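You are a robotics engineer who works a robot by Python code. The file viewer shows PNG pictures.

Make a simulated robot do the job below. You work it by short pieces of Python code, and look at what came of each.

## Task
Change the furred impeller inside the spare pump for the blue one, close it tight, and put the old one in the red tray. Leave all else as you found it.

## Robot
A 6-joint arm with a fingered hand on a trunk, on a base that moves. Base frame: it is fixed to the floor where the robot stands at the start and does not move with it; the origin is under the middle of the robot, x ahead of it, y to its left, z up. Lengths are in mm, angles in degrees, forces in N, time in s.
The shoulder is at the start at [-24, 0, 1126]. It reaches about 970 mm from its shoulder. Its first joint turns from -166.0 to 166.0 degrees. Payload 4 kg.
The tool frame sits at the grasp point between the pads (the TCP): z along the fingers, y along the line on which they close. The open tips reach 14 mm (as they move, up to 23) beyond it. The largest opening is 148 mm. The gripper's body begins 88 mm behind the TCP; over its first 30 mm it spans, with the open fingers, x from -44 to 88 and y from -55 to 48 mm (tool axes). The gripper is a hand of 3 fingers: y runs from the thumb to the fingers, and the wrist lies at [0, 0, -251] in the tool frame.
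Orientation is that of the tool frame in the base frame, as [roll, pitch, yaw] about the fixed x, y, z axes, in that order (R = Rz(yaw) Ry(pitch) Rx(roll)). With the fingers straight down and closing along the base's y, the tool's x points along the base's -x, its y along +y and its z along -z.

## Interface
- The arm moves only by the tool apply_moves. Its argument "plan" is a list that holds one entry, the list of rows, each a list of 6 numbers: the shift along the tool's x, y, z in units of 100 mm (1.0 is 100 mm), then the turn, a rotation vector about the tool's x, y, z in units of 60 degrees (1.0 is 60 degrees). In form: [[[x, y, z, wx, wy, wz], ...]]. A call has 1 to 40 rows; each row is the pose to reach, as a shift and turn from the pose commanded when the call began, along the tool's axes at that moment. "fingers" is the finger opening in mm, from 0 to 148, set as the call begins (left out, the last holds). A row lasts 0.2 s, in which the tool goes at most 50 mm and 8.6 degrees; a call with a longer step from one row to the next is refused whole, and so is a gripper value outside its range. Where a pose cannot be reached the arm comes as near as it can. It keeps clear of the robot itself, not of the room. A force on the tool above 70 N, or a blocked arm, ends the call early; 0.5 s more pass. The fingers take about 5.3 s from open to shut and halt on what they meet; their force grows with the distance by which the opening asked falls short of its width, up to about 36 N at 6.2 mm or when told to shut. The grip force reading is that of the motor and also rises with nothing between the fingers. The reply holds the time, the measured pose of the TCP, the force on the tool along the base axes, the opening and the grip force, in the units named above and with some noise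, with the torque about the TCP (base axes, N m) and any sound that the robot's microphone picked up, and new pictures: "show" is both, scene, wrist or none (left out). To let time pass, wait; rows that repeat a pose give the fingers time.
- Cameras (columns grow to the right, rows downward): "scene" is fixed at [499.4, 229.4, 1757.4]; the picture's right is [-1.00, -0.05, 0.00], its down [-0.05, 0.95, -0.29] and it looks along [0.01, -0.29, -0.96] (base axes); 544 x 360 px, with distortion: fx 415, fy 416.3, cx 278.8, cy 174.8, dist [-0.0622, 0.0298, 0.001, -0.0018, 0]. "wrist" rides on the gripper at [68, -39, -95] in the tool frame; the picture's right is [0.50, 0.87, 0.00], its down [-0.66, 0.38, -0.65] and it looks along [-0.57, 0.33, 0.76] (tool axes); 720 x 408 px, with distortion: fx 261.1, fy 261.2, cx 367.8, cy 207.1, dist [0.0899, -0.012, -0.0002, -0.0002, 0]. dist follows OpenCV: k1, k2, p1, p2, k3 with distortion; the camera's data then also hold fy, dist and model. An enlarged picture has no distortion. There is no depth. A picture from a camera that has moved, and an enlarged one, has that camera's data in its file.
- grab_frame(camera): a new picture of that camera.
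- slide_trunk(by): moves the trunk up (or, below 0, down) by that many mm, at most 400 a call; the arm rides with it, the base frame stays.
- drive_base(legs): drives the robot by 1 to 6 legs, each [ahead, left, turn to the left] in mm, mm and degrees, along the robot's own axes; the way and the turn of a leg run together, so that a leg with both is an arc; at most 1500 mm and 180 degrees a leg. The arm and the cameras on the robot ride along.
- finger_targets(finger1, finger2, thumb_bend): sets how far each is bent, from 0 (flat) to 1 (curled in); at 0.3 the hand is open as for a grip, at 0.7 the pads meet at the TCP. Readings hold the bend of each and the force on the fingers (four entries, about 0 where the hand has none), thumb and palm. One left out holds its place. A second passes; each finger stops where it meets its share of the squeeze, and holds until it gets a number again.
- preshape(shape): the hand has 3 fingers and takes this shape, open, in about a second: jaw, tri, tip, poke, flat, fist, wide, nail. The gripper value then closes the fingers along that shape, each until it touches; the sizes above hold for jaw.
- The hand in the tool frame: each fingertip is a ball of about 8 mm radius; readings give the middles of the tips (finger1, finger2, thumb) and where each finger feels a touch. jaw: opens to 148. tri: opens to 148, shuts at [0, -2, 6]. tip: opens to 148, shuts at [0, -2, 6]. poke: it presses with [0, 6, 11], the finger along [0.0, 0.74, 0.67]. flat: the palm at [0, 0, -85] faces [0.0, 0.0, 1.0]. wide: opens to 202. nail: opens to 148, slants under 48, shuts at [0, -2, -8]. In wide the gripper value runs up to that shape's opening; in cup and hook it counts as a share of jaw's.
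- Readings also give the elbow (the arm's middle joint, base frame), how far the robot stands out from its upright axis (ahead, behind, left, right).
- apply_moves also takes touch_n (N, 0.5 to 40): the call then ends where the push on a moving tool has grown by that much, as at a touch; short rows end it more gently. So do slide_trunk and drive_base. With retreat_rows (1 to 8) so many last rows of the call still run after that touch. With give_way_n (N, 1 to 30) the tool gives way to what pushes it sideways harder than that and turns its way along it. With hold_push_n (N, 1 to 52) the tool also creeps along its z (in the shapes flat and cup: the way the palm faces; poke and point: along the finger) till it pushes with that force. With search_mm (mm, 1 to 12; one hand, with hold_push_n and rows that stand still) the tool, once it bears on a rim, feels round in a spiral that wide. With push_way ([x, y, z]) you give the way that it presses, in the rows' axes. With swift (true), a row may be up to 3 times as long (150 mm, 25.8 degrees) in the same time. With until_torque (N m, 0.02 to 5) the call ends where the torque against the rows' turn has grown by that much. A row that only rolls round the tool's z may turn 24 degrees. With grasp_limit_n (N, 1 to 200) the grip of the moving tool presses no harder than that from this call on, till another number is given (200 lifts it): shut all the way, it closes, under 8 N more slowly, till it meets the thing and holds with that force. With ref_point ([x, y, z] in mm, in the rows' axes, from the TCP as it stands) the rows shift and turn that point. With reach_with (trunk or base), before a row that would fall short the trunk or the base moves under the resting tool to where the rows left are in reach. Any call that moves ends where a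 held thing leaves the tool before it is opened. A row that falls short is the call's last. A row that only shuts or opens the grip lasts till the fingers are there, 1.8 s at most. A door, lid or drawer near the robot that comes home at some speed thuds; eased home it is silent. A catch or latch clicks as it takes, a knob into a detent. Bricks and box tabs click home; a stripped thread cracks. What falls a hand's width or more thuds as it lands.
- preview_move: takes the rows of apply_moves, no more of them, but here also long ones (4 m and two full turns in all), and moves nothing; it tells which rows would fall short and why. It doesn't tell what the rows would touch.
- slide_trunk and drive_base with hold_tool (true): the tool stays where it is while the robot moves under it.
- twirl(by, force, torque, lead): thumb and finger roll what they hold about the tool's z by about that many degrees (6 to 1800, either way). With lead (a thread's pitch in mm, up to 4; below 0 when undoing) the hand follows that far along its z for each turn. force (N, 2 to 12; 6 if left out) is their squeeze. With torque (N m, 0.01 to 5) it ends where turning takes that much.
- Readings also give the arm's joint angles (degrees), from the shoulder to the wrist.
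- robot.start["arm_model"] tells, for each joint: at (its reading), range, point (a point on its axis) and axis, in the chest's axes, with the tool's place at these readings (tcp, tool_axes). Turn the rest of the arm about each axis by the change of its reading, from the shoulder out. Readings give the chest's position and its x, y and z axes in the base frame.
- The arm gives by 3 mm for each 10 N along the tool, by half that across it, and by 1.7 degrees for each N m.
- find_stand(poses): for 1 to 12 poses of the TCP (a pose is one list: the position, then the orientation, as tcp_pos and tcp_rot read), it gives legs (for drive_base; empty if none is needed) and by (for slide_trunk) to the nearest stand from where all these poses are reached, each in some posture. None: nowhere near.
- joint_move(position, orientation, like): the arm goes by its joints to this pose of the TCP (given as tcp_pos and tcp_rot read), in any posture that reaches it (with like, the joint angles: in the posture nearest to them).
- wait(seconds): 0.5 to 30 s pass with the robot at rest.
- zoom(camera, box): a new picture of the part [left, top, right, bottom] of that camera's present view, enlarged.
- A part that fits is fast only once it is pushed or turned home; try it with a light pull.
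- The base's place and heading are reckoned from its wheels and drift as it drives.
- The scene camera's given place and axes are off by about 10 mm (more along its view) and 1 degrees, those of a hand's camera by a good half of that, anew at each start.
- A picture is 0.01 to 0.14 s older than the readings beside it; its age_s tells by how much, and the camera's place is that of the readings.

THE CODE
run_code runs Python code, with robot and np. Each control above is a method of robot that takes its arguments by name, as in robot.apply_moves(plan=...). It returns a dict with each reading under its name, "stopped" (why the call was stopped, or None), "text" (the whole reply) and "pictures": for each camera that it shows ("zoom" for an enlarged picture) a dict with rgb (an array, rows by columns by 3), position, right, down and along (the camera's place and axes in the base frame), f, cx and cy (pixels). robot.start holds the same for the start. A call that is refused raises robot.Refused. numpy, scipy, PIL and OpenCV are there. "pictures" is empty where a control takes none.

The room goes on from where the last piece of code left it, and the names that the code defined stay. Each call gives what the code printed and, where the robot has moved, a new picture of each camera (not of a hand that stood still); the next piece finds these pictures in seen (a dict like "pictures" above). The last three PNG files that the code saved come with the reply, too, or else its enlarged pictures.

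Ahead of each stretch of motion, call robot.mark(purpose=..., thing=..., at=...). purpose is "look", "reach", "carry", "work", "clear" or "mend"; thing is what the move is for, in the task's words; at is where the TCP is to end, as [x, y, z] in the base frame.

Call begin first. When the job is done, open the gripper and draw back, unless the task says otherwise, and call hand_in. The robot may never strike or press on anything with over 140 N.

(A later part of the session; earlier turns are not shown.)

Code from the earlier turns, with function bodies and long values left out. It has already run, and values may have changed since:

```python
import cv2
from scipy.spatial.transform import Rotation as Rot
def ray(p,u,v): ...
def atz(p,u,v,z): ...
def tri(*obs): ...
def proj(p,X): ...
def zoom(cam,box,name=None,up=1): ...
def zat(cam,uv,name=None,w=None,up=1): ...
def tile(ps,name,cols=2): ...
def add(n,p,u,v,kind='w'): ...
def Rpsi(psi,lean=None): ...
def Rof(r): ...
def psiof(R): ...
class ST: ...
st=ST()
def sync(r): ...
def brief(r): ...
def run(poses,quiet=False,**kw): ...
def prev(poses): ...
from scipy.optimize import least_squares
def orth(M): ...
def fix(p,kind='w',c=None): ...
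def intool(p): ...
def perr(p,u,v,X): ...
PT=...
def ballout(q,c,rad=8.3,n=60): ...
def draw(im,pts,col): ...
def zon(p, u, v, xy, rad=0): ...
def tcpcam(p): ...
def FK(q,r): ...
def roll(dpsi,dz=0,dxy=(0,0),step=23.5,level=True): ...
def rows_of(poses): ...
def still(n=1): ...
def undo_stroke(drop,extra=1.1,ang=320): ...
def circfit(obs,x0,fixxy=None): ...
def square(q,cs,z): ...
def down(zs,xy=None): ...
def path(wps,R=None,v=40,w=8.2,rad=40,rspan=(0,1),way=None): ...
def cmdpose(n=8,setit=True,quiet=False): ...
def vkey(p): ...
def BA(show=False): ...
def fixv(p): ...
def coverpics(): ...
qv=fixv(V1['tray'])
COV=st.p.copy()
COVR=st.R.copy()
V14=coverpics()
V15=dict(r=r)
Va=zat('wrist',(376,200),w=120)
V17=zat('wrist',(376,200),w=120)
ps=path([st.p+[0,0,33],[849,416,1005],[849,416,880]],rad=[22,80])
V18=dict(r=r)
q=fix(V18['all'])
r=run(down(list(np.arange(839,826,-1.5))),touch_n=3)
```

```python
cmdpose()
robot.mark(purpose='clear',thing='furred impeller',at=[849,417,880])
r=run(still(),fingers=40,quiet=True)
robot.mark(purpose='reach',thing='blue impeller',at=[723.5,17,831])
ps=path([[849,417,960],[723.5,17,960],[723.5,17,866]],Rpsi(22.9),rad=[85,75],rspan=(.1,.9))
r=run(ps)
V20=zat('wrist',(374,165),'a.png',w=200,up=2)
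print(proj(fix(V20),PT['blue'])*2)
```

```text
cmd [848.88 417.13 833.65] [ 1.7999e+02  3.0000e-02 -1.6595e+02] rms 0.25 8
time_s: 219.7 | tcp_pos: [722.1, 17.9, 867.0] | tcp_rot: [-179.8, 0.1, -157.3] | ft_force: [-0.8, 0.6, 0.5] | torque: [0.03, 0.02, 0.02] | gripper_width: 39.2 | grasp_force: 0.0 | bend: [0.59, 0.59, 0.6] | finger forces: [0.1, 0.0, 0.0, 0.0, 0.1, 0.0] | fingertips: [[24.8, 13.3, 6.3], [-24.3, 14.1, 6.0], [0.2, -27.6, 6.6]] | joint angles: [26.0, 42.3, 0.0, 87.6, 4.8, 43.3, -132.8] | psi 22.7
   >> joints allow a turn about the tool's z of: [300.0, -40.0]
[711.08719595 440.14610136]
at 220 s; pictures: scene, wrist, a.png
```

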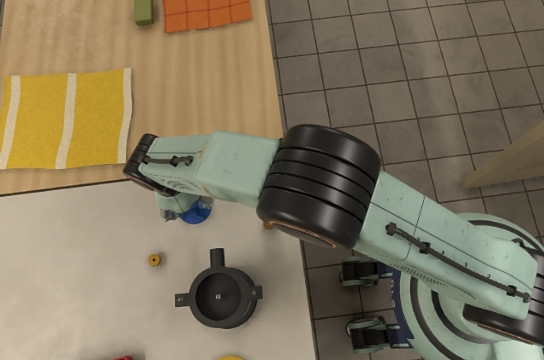

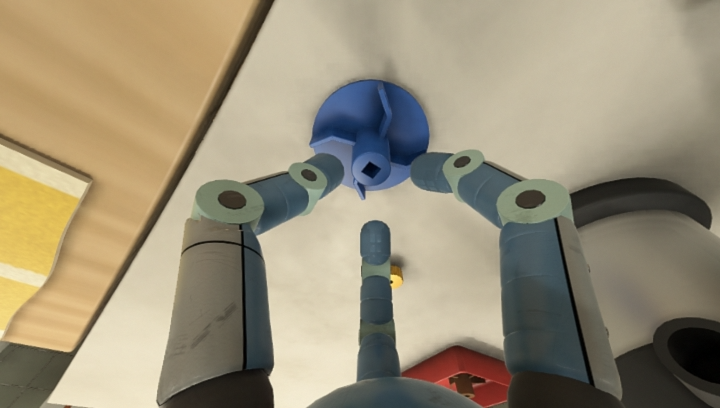

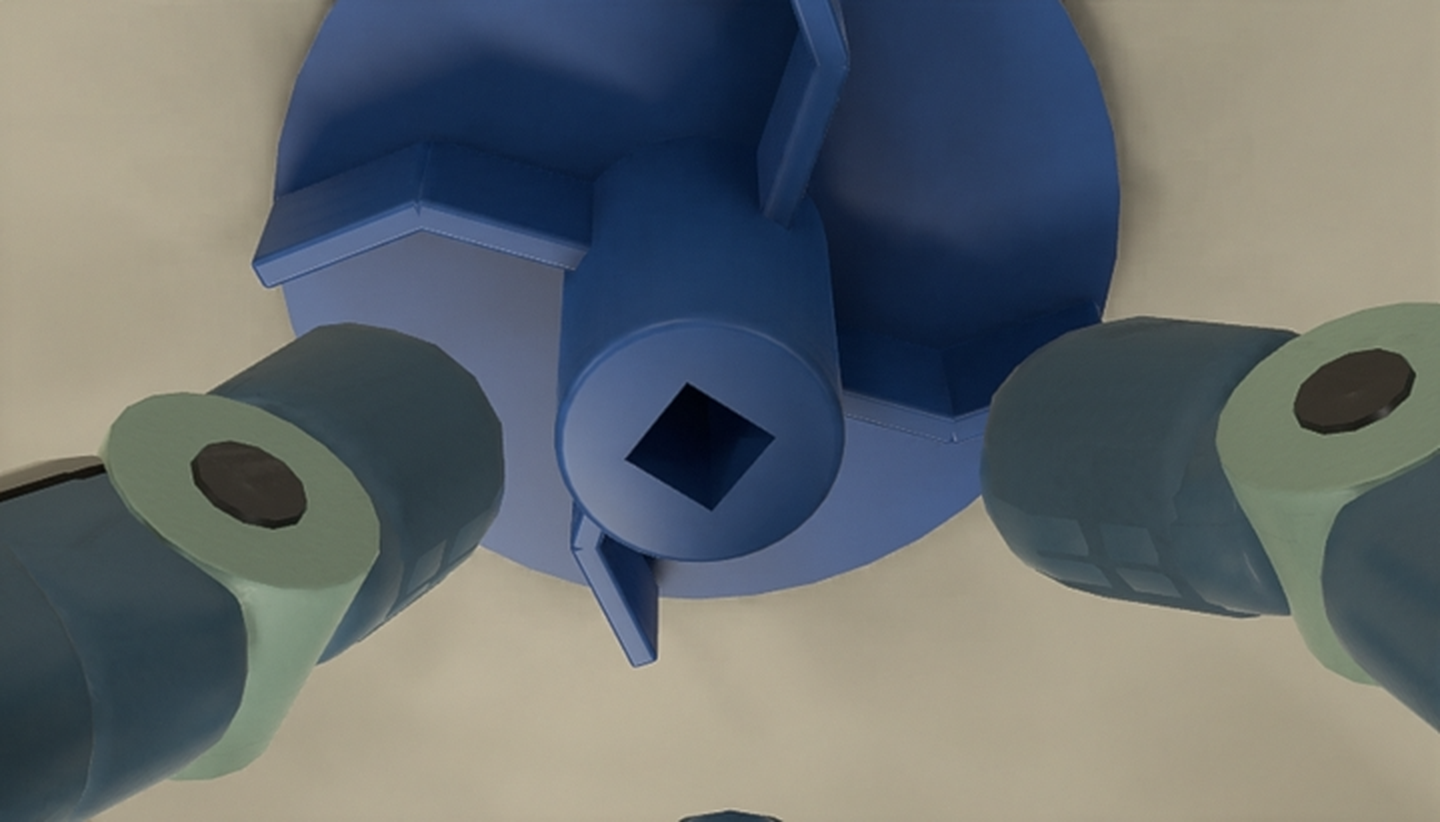

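```python
def toolpt(p,u,v,z): return atz(fix(intool(p)),u,v,z)
add('blue',V20,700/2,447.5/2)
a=toolpt(V15['old'],744/2,457.5/2,31.7);b=toolpt(V20,700/2,447.5/2,31.5);print(a,b)
tgt=st.p+st.R@np.r_[(b-a*0.5)[:2],0];tgt[2]=831;print(tgt)
r=run(path([tgt],v=12))
Vc=zat('wrist',(376,200),w=120)
r=run(still(),fingers=0,grasp_limit_n=18)
V21=zat('wrist',(376,200),w=120)
tile([Vc,V21,Va,V17],'a.png')
```

```text
[-0.13080962  1.83351518 31.7       ] [-0.99316501 -1.858977   31.5       ]
[725.43474397  14.80404752 831.        ]
time_s: 220.9 | tcp_pos: [724.1, 14.3, 831.0] | tcp_rot: [-179.9, 0.1, -157.3] | ft_force: [0.3, -0.5, 0.4] | torque: [-0.02, -0.03, 0.0] | gripper_width: 39.2 | grasp_force: 0.0 | bend: [0.59, 0.59, 0.6] | finger forces: [0.0, 0.0, 0.0, 0.0, 0.1, 0.1] | fingertips: [[24.8, 13.3, 6.3], [-24.3, 14.1, 6.0], [0.2, -27.6, 6.6]] | joint angles: [26.1, 46.4, 0.0, 86.3, 5.0, 40.5, -133.3] | psi 22.7
   >> joints allow a turn about the tool's z of: [300.0, -40.0]
time_s: 222.3 | tcp_pos: [724.1, 14.3, 831.2] | tcp_rot: [-179.8, 0.1, -157.3] | ft_force: [0.7, 0.3, 0.2] | torque: [-0.01, 0.01, -0.04] | gripper_width: 26.0 | grasp_force: 17.2 | bend: [0.67, 0.66, 0.63] | finger forces: [14.0, 14.3, 0.0, 0.0, 11.6, 0.1] | fingertips: [[13.6, 7.1, 4.4], [-16.9, 7.6, 4.7], [0.7, -16.4, 3.9]] | joint angles: [26.1, 46.4, 0.0, 86.3, 5.0, 40.4, -133.3] | psi 22.7
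   >> mean force: [-0.08, 0.2, 0.24]
   >> touch: [[9.6, 3.6, 3.9], [-12.7, 5.0, 5.3], [0.3, -11.9, 3.7]]
   >> joints allow a turn about the tool's z of: [300.0, -40.0]
tile 720 420 [(411, 720, 3), (411, 720, 3), (411, 720, 3), (411, 720, 3)]
at 222 s; pictures: scene, wrist, a.png
```

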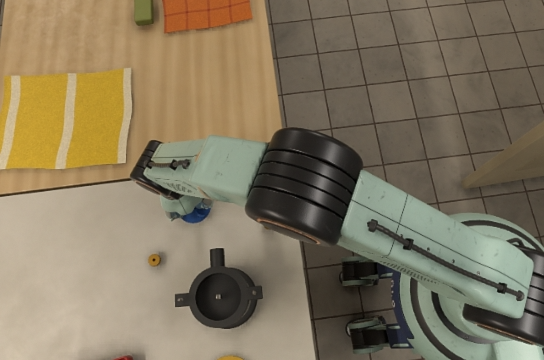

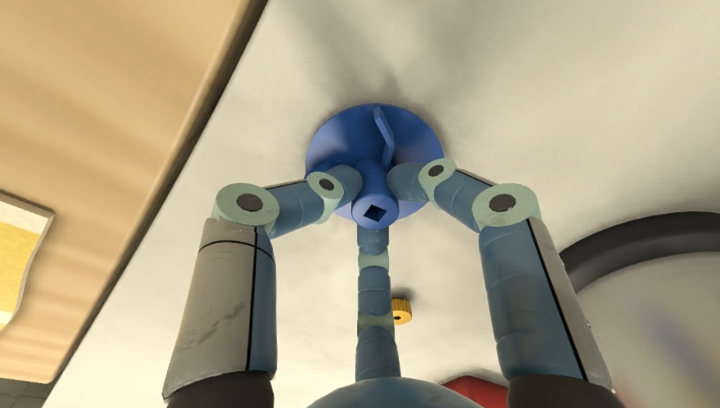

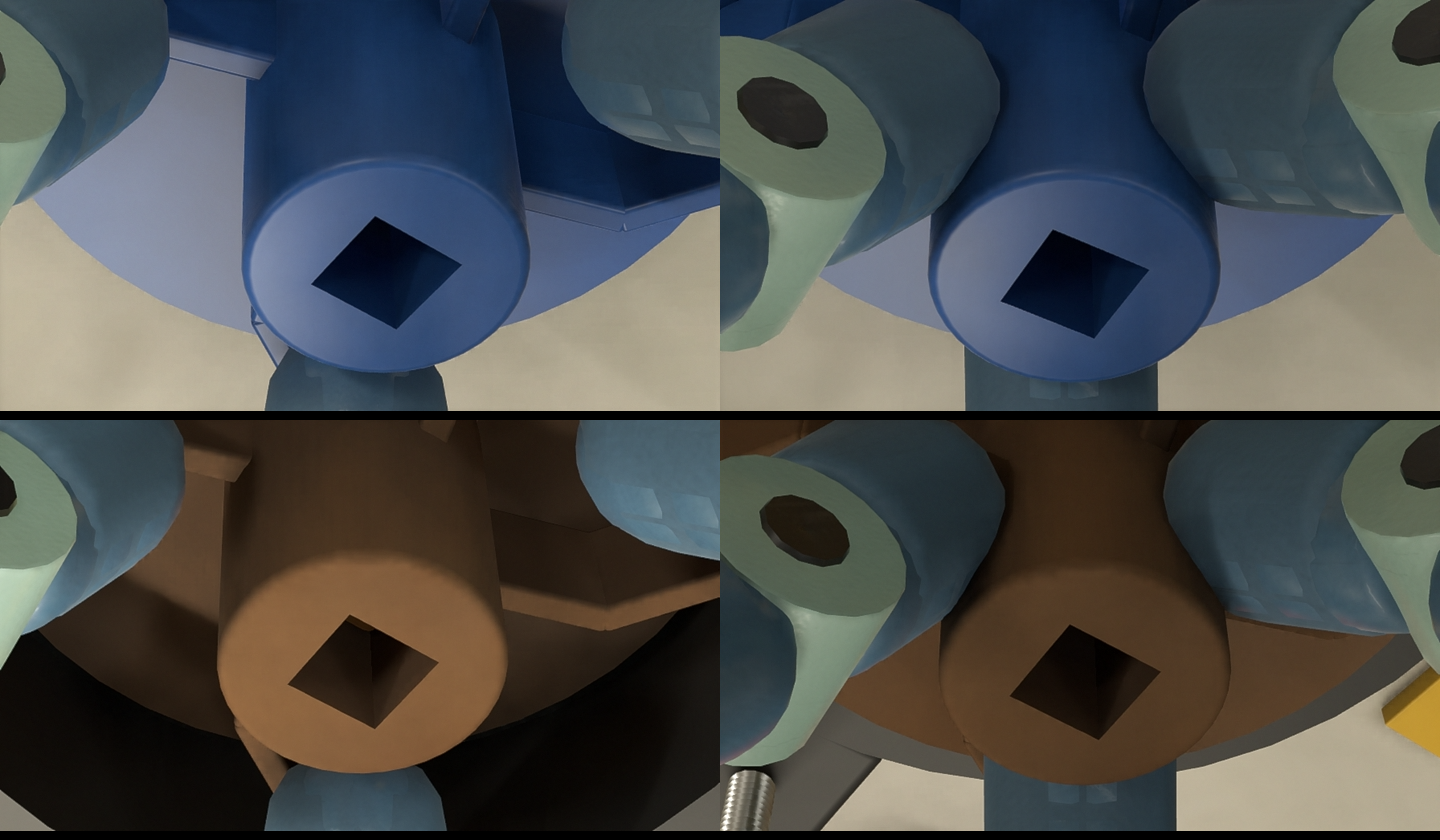

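```python
cmdpose()
robot.mark(purpose='carry',thing='blue impeller',at=[625.3,212.3,942])
ps=path([[st.p[0],st.p[1],1012],[625.3,212.3,1012],[625.3,212.3,978]],Rpsi(19),rad=[90,28],rspan=(.1,.9))
r=run(ps)
V22=dict(r=r,hub=zat('wrist',(376,200),w=120),all=zat('wrist',(375,165),'a.png',w=250,up=2))
tile([V22['hub'],Va],'b.png')
```

```text
cmd [725.08  14.68 831.02] [-1.7993e+02 -2.0000e-02 -1.5714e+02] rms 0.25 8
time_s: 225.1 | tcp_pos: [624.2, 214.2, 980.7] | tcp_rot: [-179.9, -0.3, -160.9] | ft_force: [0.4, -0.3, -0.2] | torque: [0.01, -0.02, 0.01] | gripper_width: 26.1 | grasp_force: 18.0 | bend: [0.67, 0.66, 0.63] | finger forces: [15.4, 15.0, 0.0, 0.0, 11.4, 0.1] | fingertips: [[13.6, 7.1, 4.4], [-14.6, 8.9, 3.6], [0.0, -17.2, 3.8]] | joint angles: [5.7, 16.2, 0.0, 112.4, 1.2, 44.1, -106.4] | psi 19.1
   >> touch: [[10.3, 4.8, 3.5], [-11.0, 4.6, 4.1], [-0.4, -12.0, 3.5]]
   >> joints allow a turn about the tool's z of: [280.0, -60.0]
tile 720 420 [(411, 720, 3), (411, 720, 3)]
at 225 s; pictures: scene, wrist, a.png, b.png
```

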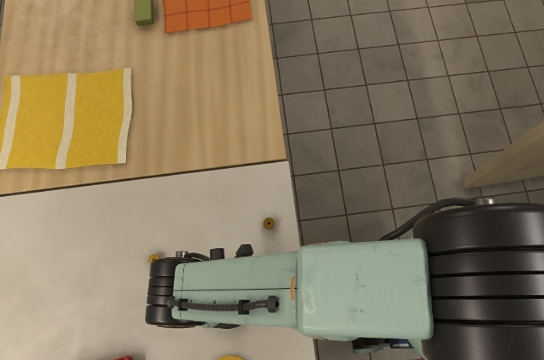

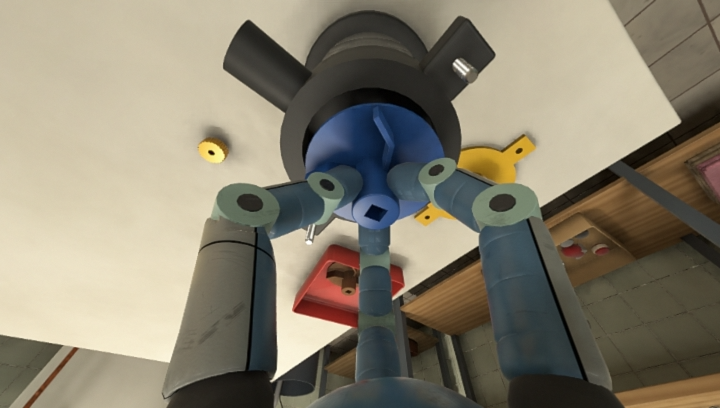

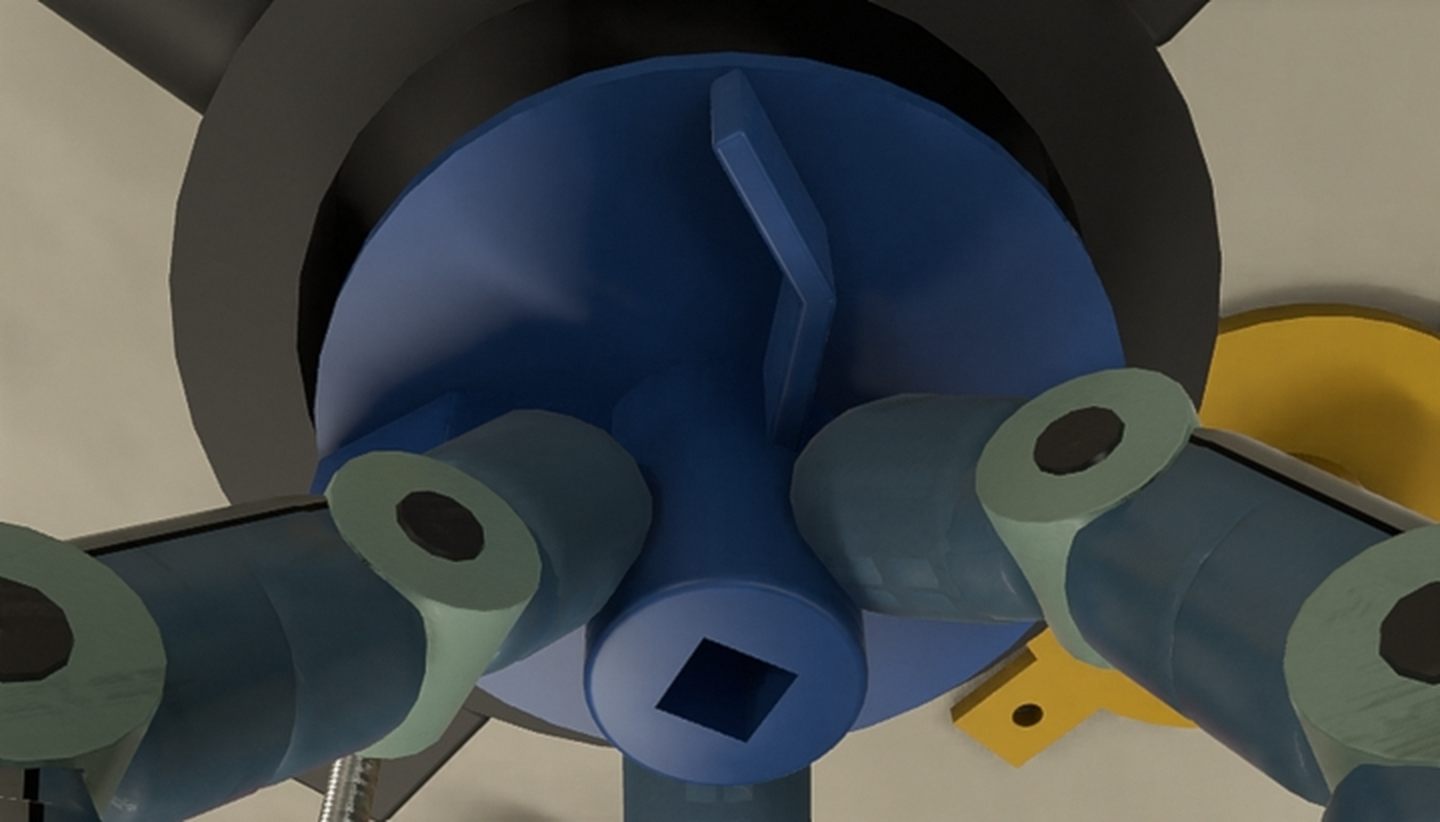

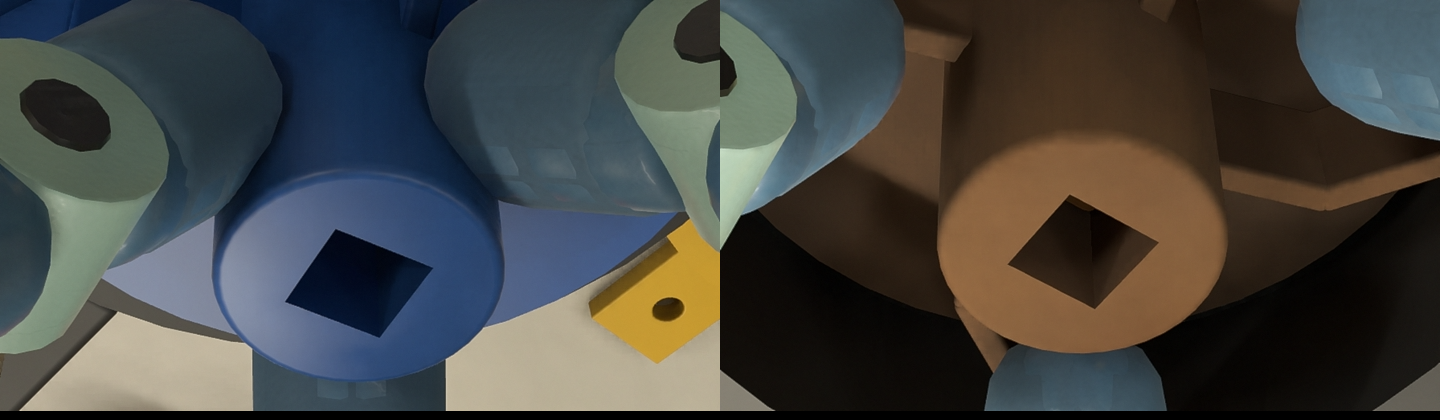

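```python
def planehit(q,u,v,c,n):
    o,d=ray(q,u,v);return o+d*((c-o)@n)/(d@n)
def impfit(sq,disc,dims=None,ztop=None,upright=False):
    # x: top centre(3), tilt(2), angle, disc radius, depth of disc top, side
    def res(x):
        R=Rot.from_rotvec([np.radians(x[3]),np.radians(x[4]),0]).as_matrix();n=R[:,2];out=[]
        for p,u,v in sq:
            e=R.T@(planehit(fix(intool(p)),u,v,x[:3],n)-x[:3]);e=(e[0]+1j*e[1])*np.exp(-1j*np.radians(x[5]))
            out+=[(abs(e.real)-x[8]/2)/.08,(abs(e.imag)-x[8]/2)/.08]
        c=x[:3]+n*x[7]
        for p,u,v in disc: out.append((np.linalg.norm(planehit(fix(intool(p)),u,v,c,n)-c)-x[6])/.2)
        if dims is not None: out+=list((x[6:9]-dims)/.02)
        if ztop is not None: out.append((x[2]-ztop[0])/ztop[1])
        out+=list(x[3:5]/(.02 if upright else 5))
        return out
    s=least_squares(res,[0,0,ztop[0] if ztop else -4,0,0,5,39.5,32,8.8]);x=s.x
    R=Rot.from_rotvec([np.radians(x[3]),np.radians(x[4]),0]).as_matrix()
    sd=np.sqrt(np.diag(np.linalg.inv(s.jac.T@s.jac)))
    print('top',x[:3].round(2),'tilt',x[3:5].round(2),sd[3:5].round(2),'ang',x[5].round(1),'dims',x[6:].round(2),'bottom',(x[:3]+R[:,2]*35).round(2),'res',np.abs(s.fun).max().round(1))
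    return x
h=lambda p,L,k=2:[(p,u/k,v/k) for u,v in L]
x0=impfit(h(V20,[(688,383),(775,437),(712,511),(625,459)]),h(V20,[(275,190),(1119,200),(700,598),(930,510),(294,335),(1104,300),(820,579)]),ztop=(31.5,.02),upright=True)
dims=x0[6:]
x1=impfit(h(Vc,[(376,216),(462,265),(397,329),(311,284)],1),h(Vc,[(33,202),(250,330),(502,326),(690,214)],1),dims=dims,ztop=(-3.5,1),upright=True)
xo=impfit(h(Va,[(350,194),(439,242),(375,309),(288,264)],1),h(Va,[(40,212),(232,314),(480,314),(675,198)],1),dims=dims,ztop=(-3.3,1),upright=True)
xb=impfit(h(V22['hub'],[(336,229),(433,268),(380,338),(285,301)],1),h(V22['all'],[(316,400),(335,297),(370,235),(480,688),(598,731),(853,731),(1035,625),(1124,362),(1095,262),(690,66),(800,70)]),dims=dims,ztop=(-4.5,1.5))
V22['near']=zat('wrist',(466,72),w=100);V22['far']=zat('wrist',(310,238),w=80)
tile([V22['near'],V22['far']],'a.png')
print(proj(fix(V22['near']),PT['near']),proj(fix(V22['far']),PT['far']),tcpcam(V22['near'])[0])
```

```text
top [-1.08 -1.85 31.5 ] tilt [ 0.01 -0.01] [0.02 0.02] ang 5.5 dims [39.92 34.15  8.79] bottom [-1.08 -1.86 66.5 ] res 8.2
top [ 1.1   1.62 -6.14] tilt [-0.01 -0.01] [0.02 0.02] ang 5.6 dims [39.94 34.13  8.78] bottom [ 1.09  1.62 28.86] res 3.0
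top [ 1.81 -1.   -5.75] tilt [-0.01 -0.01] [0.02 0.02] ang 4.4 dims [39.94 34.13  8.78] bottom [ 1.8  -0.99 29.25] res 3.8
top [-0.92  0.18 -6.21] tilt [-0.21  0.69] [0.11 0.11] ang -2.3 dims [39.93 34.14  8.79] bottom [-0.49  0.31 28.78] res 3.1
tile 720 420 [(411, 720, 3), (411, 720, 3)]
[398.10019552 266.37997972] [350.06192134 250.42593764] [622.5229135  211.88077777 980.12002278]
at 225 s; pictures: a.png
```

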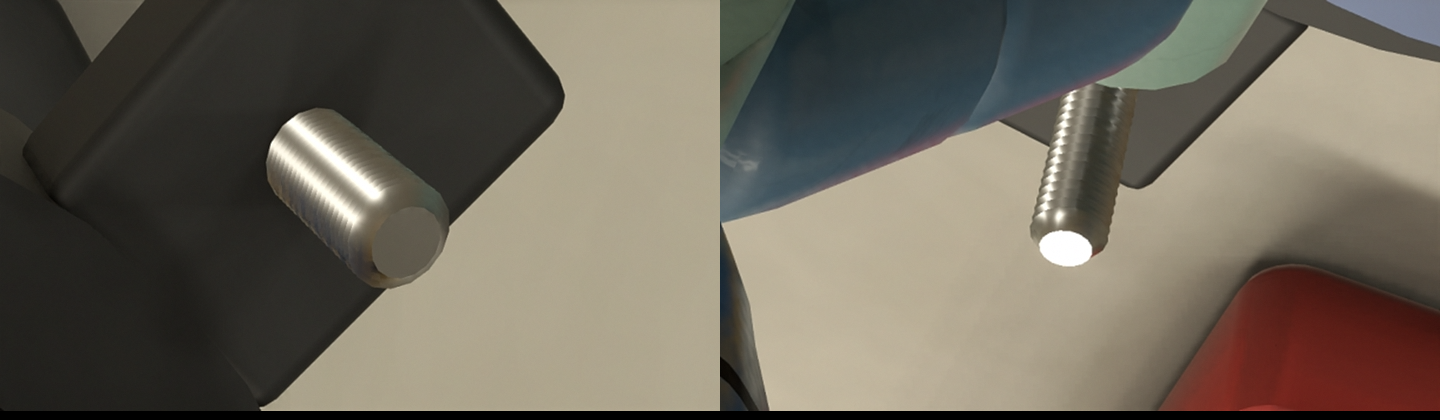

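```python
from scipy.ndimage import map_coordinates,gaussian_filter
def projN(q,X):
    d=np.array(X)-q['position'];z=d@q['along']
    return np.c_[q['cx']+q['f']*(d@q['right'])/z,q['cy']+q['f']*(d@q['down'])/z]
def edges(p,uv,nrm,rng_=8,minmag=2.0):
    im=gaussian_filter(p['rgb'].astype(float),(1,1,0));s=np.arange(-rng_,rng_+.01,.25)
    P=uv[:,None]+nrm[:,None]*s[None,:,None]
    v=np.stack([map_coordinates(im[...,c],[P[...,1],P[...,0]],order=3,mode='nearest') for c in range(3)],-1)
    g=np.linalg.norm(np.gradient(v,.25,axis=1),axis=-1);k=g.argmax(1)
    H,W=im.shape[:2]
    ok=(g.max(1)>minmag)&(k>0)&(k<len(s)-1)&(uv[:,0]>5)&(uv[:,0]<W-5)&(uv[:,1]>5)&(uv[:,1]<H-5)
    return uv+nrm*s[k][:,None],ok
def impmodel(x,D,eps=0):
    rh,side,rd,hd=D;R=Rot.from_rotvec([np.radians(x[3]),np.radians(x[4]),0]).as_matrix();P=[]
    for a in np.radians(np.linspace(150-85,150+85,30)): P.append([rh*np.cos(a+eps),rh*np.sin(a+eps),0.5])
    for k in range(4):
        for t in np.linspace(-.38,.38,7):
            c=(side/2+1j*side*(t+eps))*np.exp(1j*np.radians(x[5]+90*k));P.append([c.real,c.imag,0])
    for a in np.radians(np.linspace(150-115,150+115,90)): P.append([rd*np.cos(a+eps),rd*np.sin(a+eps),hd])
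    for a in np.radians(np.linspace(-30-45,-30+45,20)): P.append([rd*np.cos(a+eps),rd*np.sin(a+eps),hd+3])
    return x[:3]+np.array(P)@R.T
def edgefit(sets,D,fitD=False,iters=(10,5,3)):
    # sets: list of [pictures, x, upright]
    X=np.concatenate([s[1] for s in sets]+[D])
    for rg in iters:
        M=[]
        for i,(pics,_,up) in enumerate(sets):
            for p in pics:
                q=fix(intool(p));x=X[6*i:6*i+6];uv=projN(q,impmodel(x,X[-4:]));t=projN(q,impmodel(x,X[-4:],1e-3))-uv
                n=np.c_[t[:,1],-t[:,0]];n/=np.linalg.norm(n,axis=1)[:,None];e,ok=edges(p,uv,n,rg);M.append((i,q,e,n,ok,p))
        def res(X):
            o=[((projN(q,impmodel(X[6*i:6*i+6],X[-4:]))-e)*n).sum(1)[ok] for i,q,e,n,ok,p in M]
            o+=[X[6*i+3:6*i+5]*(30 if s[2] else .1) for i,s in enumerate(sets)]
            o.append((X[-4:]-D)*(np.array([.1,.1,100,.1]) if fitD else 100))
            return np.concatenate(o)
        X=least_squares(res,X,loss='cauchy',f_scale=1.).x
    ims=[]
    for i,q,e,n,ok,p in M:
        im=p['rgb'].copy();uv=projN(q,impmodel(X[6*i:6*i+6],X[-4:]));rr=abs(((uv-e)*n).sum(1))
        for a,o,b in zip(uv,ok,rr): cv2.circle(im,tuple(np.round(a).astype(int)),2,(0,255,0) if o and b<1.2 else (255,0,0),-1)
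        ims.append({'rgb':im})
    tile(ims,'a.png');return X
X=edgefit([[[V20],np.array([-1,-1.85,31.5,0,0,5.5]),True],[[Vc],np.r_[toolpt(Vc,386.5,273,-4.5),0,0,5.5],True],
  [[V15['old']],np.r_[toolpt(V15['old'],372,228.7,31.7),0,0,4.4],True],[[Va],np.r_[toolpt(Va,363,252,-4.5),0,0,4.4],True],
  [[V22['hub'],V22['all']],np.r_[toolpt(V22['hub'],358.5,284,-5.8),0,0.3,-2.3],False]],np.array([12,8.8,40,33.]),fitD=True)
print(X[:-4].reshape(-1,6).round(2),X[-4:].round(2))
```

```text
tile 720 420 [(411, 720, 3), (411, 720, 3), (411, 720, 3), (411, 720, 3), (411, 720, 3), (411, 720, 3)]
[[-1.370e+00 -1.710e+00  3.217e+01  0.000e+00  0.000e+00  5.420e+00]
 [-5.500e-01  2.650e+00 -3.800e+00 -4.000e-02  1.000e-02  5.430e+00]
 [-4.100e-01  1.900e+00  3.219e+01  2.000e-02 -0.000e+00  4.760e+00]
 [ 1.500e-01  0.000e+00 -3.380e+00  1.000e-01 -1.000e-02  4.580e+00]
 [-1.340e+00  4.000e-01 -5.590e+00  2.000e-01  1.030e+00 -2.420e+00]] [11.84  8.89 40.   33.16]
at 225 s; pictures: a.png
```

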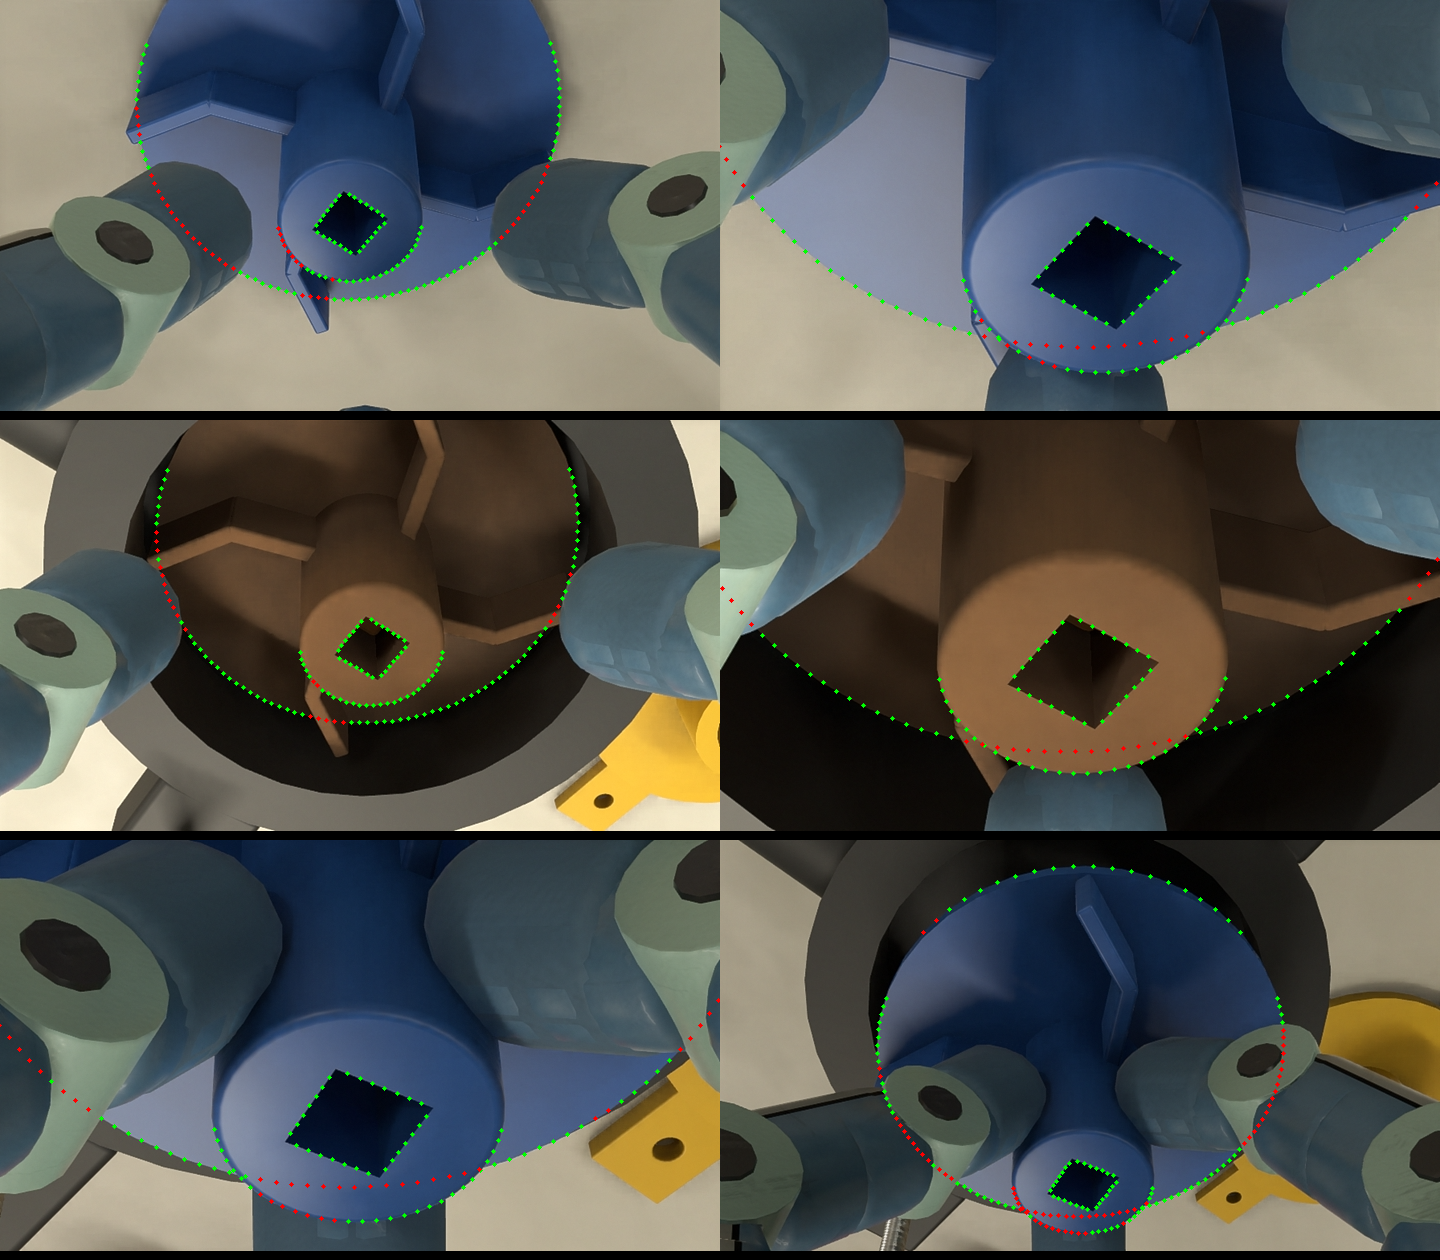

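```python
DIM=X[-4:].copy();xb=X[24:30].copy()
Rt=Rot.from_rotvec([np.radians(xb[3]),np.radians(xb[4]),0]).as_matrix()
bot=xb[:3]+Rt[:,2]*36
Rg=Rpsi(6.8)@Rt.T
SH=np.array([625.35,212.5])
xy=SH-(Rg@bot)[:2];print(xy)
r=run(path([[*xy,969]],Rg,v=5,w=5))
r=run(down(list(np.arange(967,957,-1.5))+list(np.arange(955,943,-3))+[942,941,940,939,938,937]),touch_n=4)
V23=dict(r=r,hub=zat('wrist',(376,200),w=120),all=zat('wrist',(375,165),'b.png',w=250,up=2))
tile([V23['hub'],Va],'a.png')
```

```text
[624.16592324 211.98001102]
time_s: 226.2 | tcp_pos: [625.9, 211.4, 970.5] | tcp_rot: [179.5, 0.8, -173.3] | ft_force: [-0.1, -0.2, 0.4] | torque: [0.03, 0.0, -0.03] | gripper_width: 26.1 | grasp_force: 18.4 | bend: [0.67, 0.66, 0.63] | finger forces: [15.3, 15.2, 0.1, 0.0, 10.8, 0.0] | fingertips: [[13.6, 7.1, 4.4], [-14.6, 8.9, 3.6], [0.0, -17.2, 3.8]] | joint angles: [6.2, 16.7, 0.0, 113.7, 2.0, 41.3, -95.4] | psi 6.7
   >> touch: [[9.9, 4.2, 4.6], [-11.0, 5.5, 4.2], [0.7, -12.2, 3.2]]
   >> joints allow a turn about the tool's z of: [260.0, -70.0]
time_s: 230.1 | tcp_pos: [623.2, 211.1, 940.6] | tcp_rot: [179.5, 0.9, -173.1] | ft_force: [-0.1, -0.3, 1.0] | torque: [-0.06, 0.0, 0.02] | gripper_width: 26.5 | grasp_force: 17.8 | bend: [0.67, 0.66, 0.63] | finger forces: [15.9, 16.6, 0.0, 0.0, 11.3, 0.0] | fingertips: [[13.6, 7.1, 4.4], [-14.6, 8.9, 3.6], [0.0, -17.2, 3.8]] | joint angles: [6.1, 19.9, 0.0, 114.7, 2.1, 37.2, -95.5] | psi 6.9
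   >> touch: [[9.7, 3.6, 3.8], [-10.8, 4.3, 4.5], [-0.6, -12.0, 3.6]]
   >> joints allow a turn about the tool's z of: [260.0, -70.0]
   >> stopped in row 17: the force on the tool changed by as much as was asked; the commanded pose now lies on the row's line, as far along as the tool got
tile 720 420 [(411, 720, 3), (411, 720, 3)]
at 230 s; pictures: scene, wrist, b.png, a.png
```

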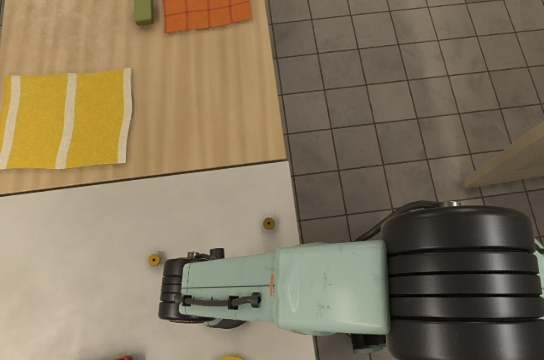

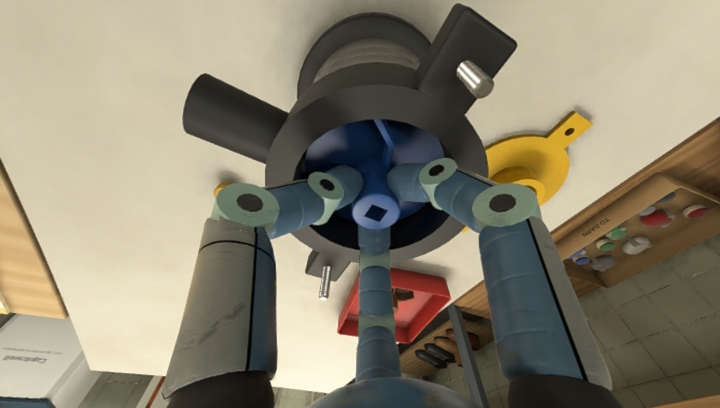

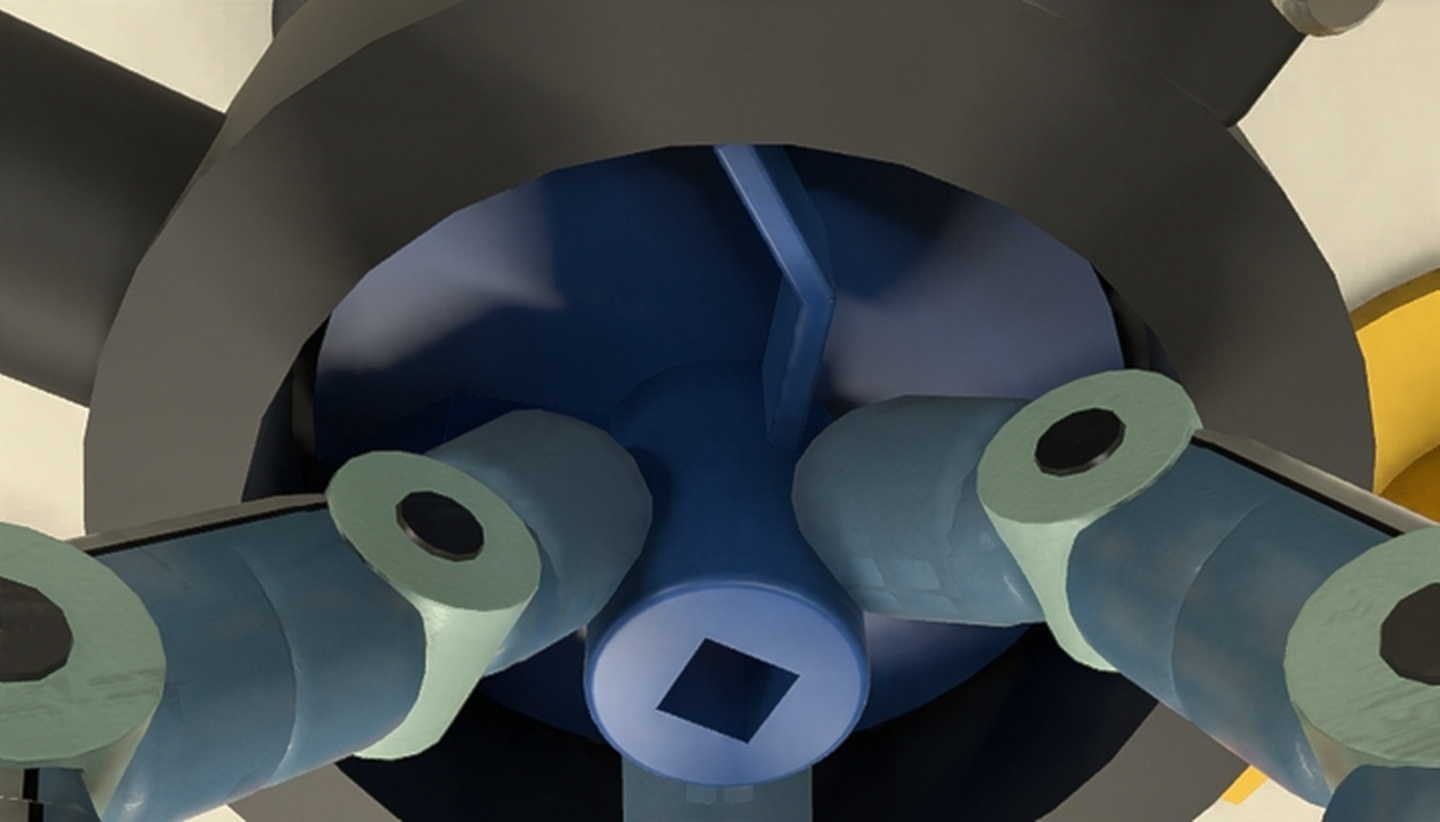

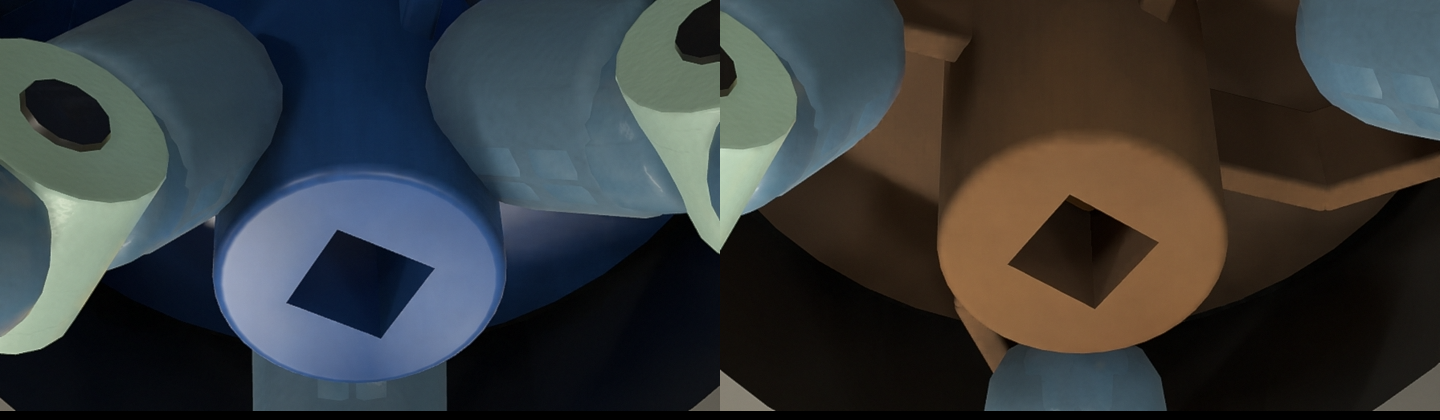

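```python
cmdpose()
robot.mark(purpose='work',thing='blue impeller',at=[624,212,939])
r=run(down([st.p[2]-1,st.p[2]-2,st.p[2]-3]))
Vp=zat('wrist',(376,200),w=120)
robot.mark(purpose='clear',thing='blue impeller',at=[624,212,990])
r=run(down([st.p[2]+3]*2),fingers=40)
V24=zat('wrist',(376,200),w=120);V24n=zat('wrist',(478,82),w=100)
tile([Vp,V24,V24n],'a.png')
```

```text
cmd [624.04 212.09 941.01] [ 179.77    1.01 -173.17] rms 0.29 8
time_s: 230.9 | tcp_pos: [623.1, 211.1, 940.3] | tcp_rot: [179.6, 1.0, -173.1] | ft_force: [1.9, 0.9, 7.4] | torque: [0.01, -0.07, 0.02] | gripper_width: 26.6 | grasp_force: 17.8 | bend: [0.67, 0.66, 0.63] | finger forces: [15.7, 20.4, 0.0, 0.1, 12.9, 0.1] | fingertips: [[13.6, 7.1, 4.4], [-14.6, 8.9, 3.6], [0.0, -17.2, 3.8]] | joint angles: [6.1, 19.9, 0.0, 114.8, 2.1, 36.8, -95.6] | psi 6.9
   >> touch: [[10.3, 4.9, 4.1], [-11.9, 4.3, 6.0], [-0.3, -12.9, 3.6]]
   >> joints allow a turn about the tool's z of: [260.0, -70.0]
time_s: 231.8 | tcp_pos: [622.9, 211.1, 940.6] | tcp_rot: [179.6, 0.8, -173.1] | ft_force: [-0.1, -0.1, 0.1] | torque: [0.02, -0.02, 0.0] | gripper_width: 39.0 | grasp_force: 0.1 | bend: [0.62, 0.61, 0.59] | finger forces: [0.1, 0.0, 0.1, 0.0, 0.0, 0.1] | fingertips: [[21.9, 11.2, 4.9], [-21.6, 12.1, 5.4], [0.0, -25.2, 4.2]] | joint angles: [6.1, 19.9, 0.0, 114.7, 2.2, 37.2, -95.5] | psi 6.9
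   >> joints allow a turn about the tool's z of: [260.0, -70.0]
tile 720 420 [(411, 720, 3), (411, 720, 3), (411, 720, 3)]
at 232 s; pictures: scene, wrist, a.png
```

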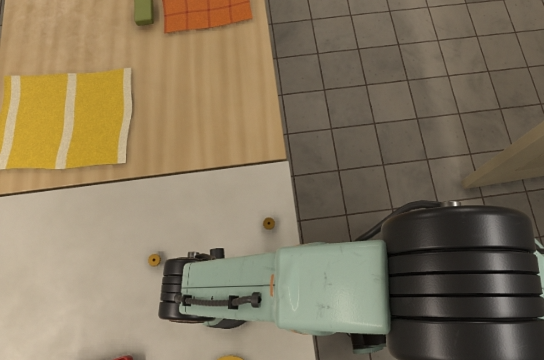

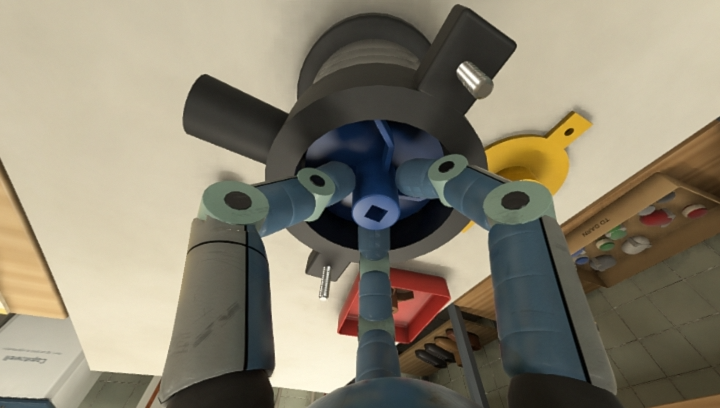

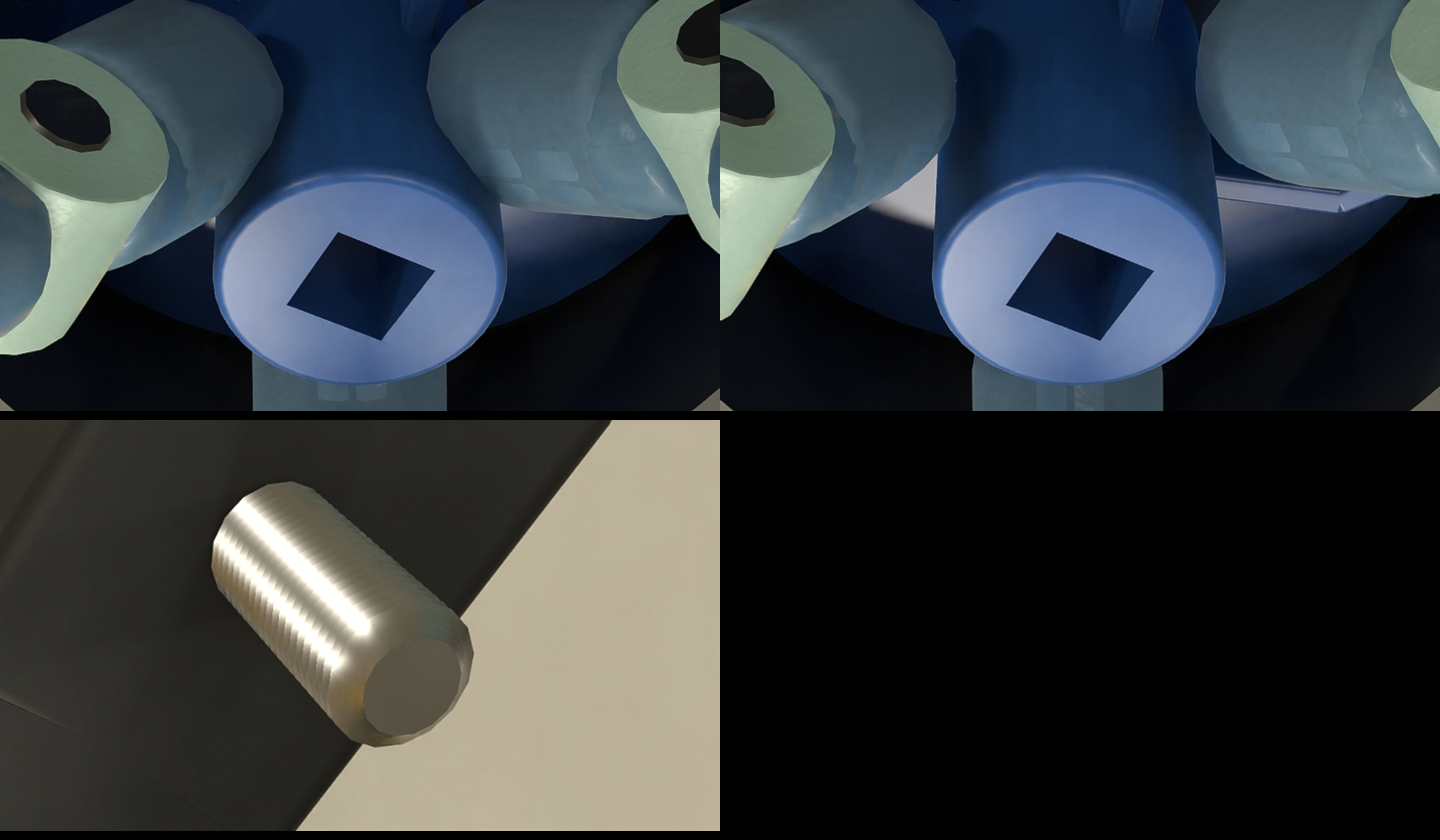

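```python
robot.mark(purpose='reach',thing='cover of the spare pump',at=[float(x) for x in COV])
ps=path([[st.p[0],st.p[1],1020],[COV[0],COV[1],1015],[COV[0],COV[1],848]],COVR,rad=[45,70],rspan=(.1,.9))
r=run(ps,fingers=62)
r=run(path([COV+[0,0,0.5]],v=8))
V25=coverpics();tile(V25+V14,'a.png')
V25s=zat('scene',(216,296),'b.png',w=110,up=2)
```

```text
time_s: 234.7 | tcp_pos: [605.1, 384.2, 848.8] | tcp_rot: [179.7, 0.0, -166.2] | ft_force: [-0.8, -0.2, 1.2] | torque: [0.0, 0.04, 0.0] | gripper_width: 60.2 | grasp_force: 0.0 | bend: [0.53, 0.54, 0.54] | finger forces: [0.1, 0.0, 0.0, 0.0, 0.1, 0.0] | fingertips: [[32.6, 18.5, 6.6], [-33.7, 19.0, 6.4], [-0.4, -38.7, 5.9]] | joint angles: [-15.7, 33.8, 0.0, 110.0, -3.9, 28.9, -75.7] | psi 13.8
   >> joints allow a turn about the tool's z of: [250.0, -90.0]
time_s: 236.2 | tcp_pos: [604.1, 385.2, 822.2] | tcp_rot: [179.7, 0.0, -166.2] | ft_force: [0.7, -0.2, 0.6] | torque: [-0.01, 0.0, -0.05] | gripper_width: 60.2 | grasp_force: 0.1 | bend: [0.53, 0.54, 0.54] | finger forces: [0.0, 0.0, 0.0, 0.0, 0.0, 0.1] | fingertips: [[32.6, 18.5, 6.6], [-33.7, 19.0, 6.4], [-0.4, -38.7, 5.9]] | joint angles: [-15.7, 37.1, 0.0, 109.6, -4.3, 26.0, -75.3] | psi 13.8
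   >> joints allow a turn about the tool's z of: [240.0, -90.0]
tile 720 420 [(411, 720, 3), (411, 720, 3), (411, 720, 3), (411, 720, 3)]
at 236 s; pictures: scene, wrist, a.png, b.png
```

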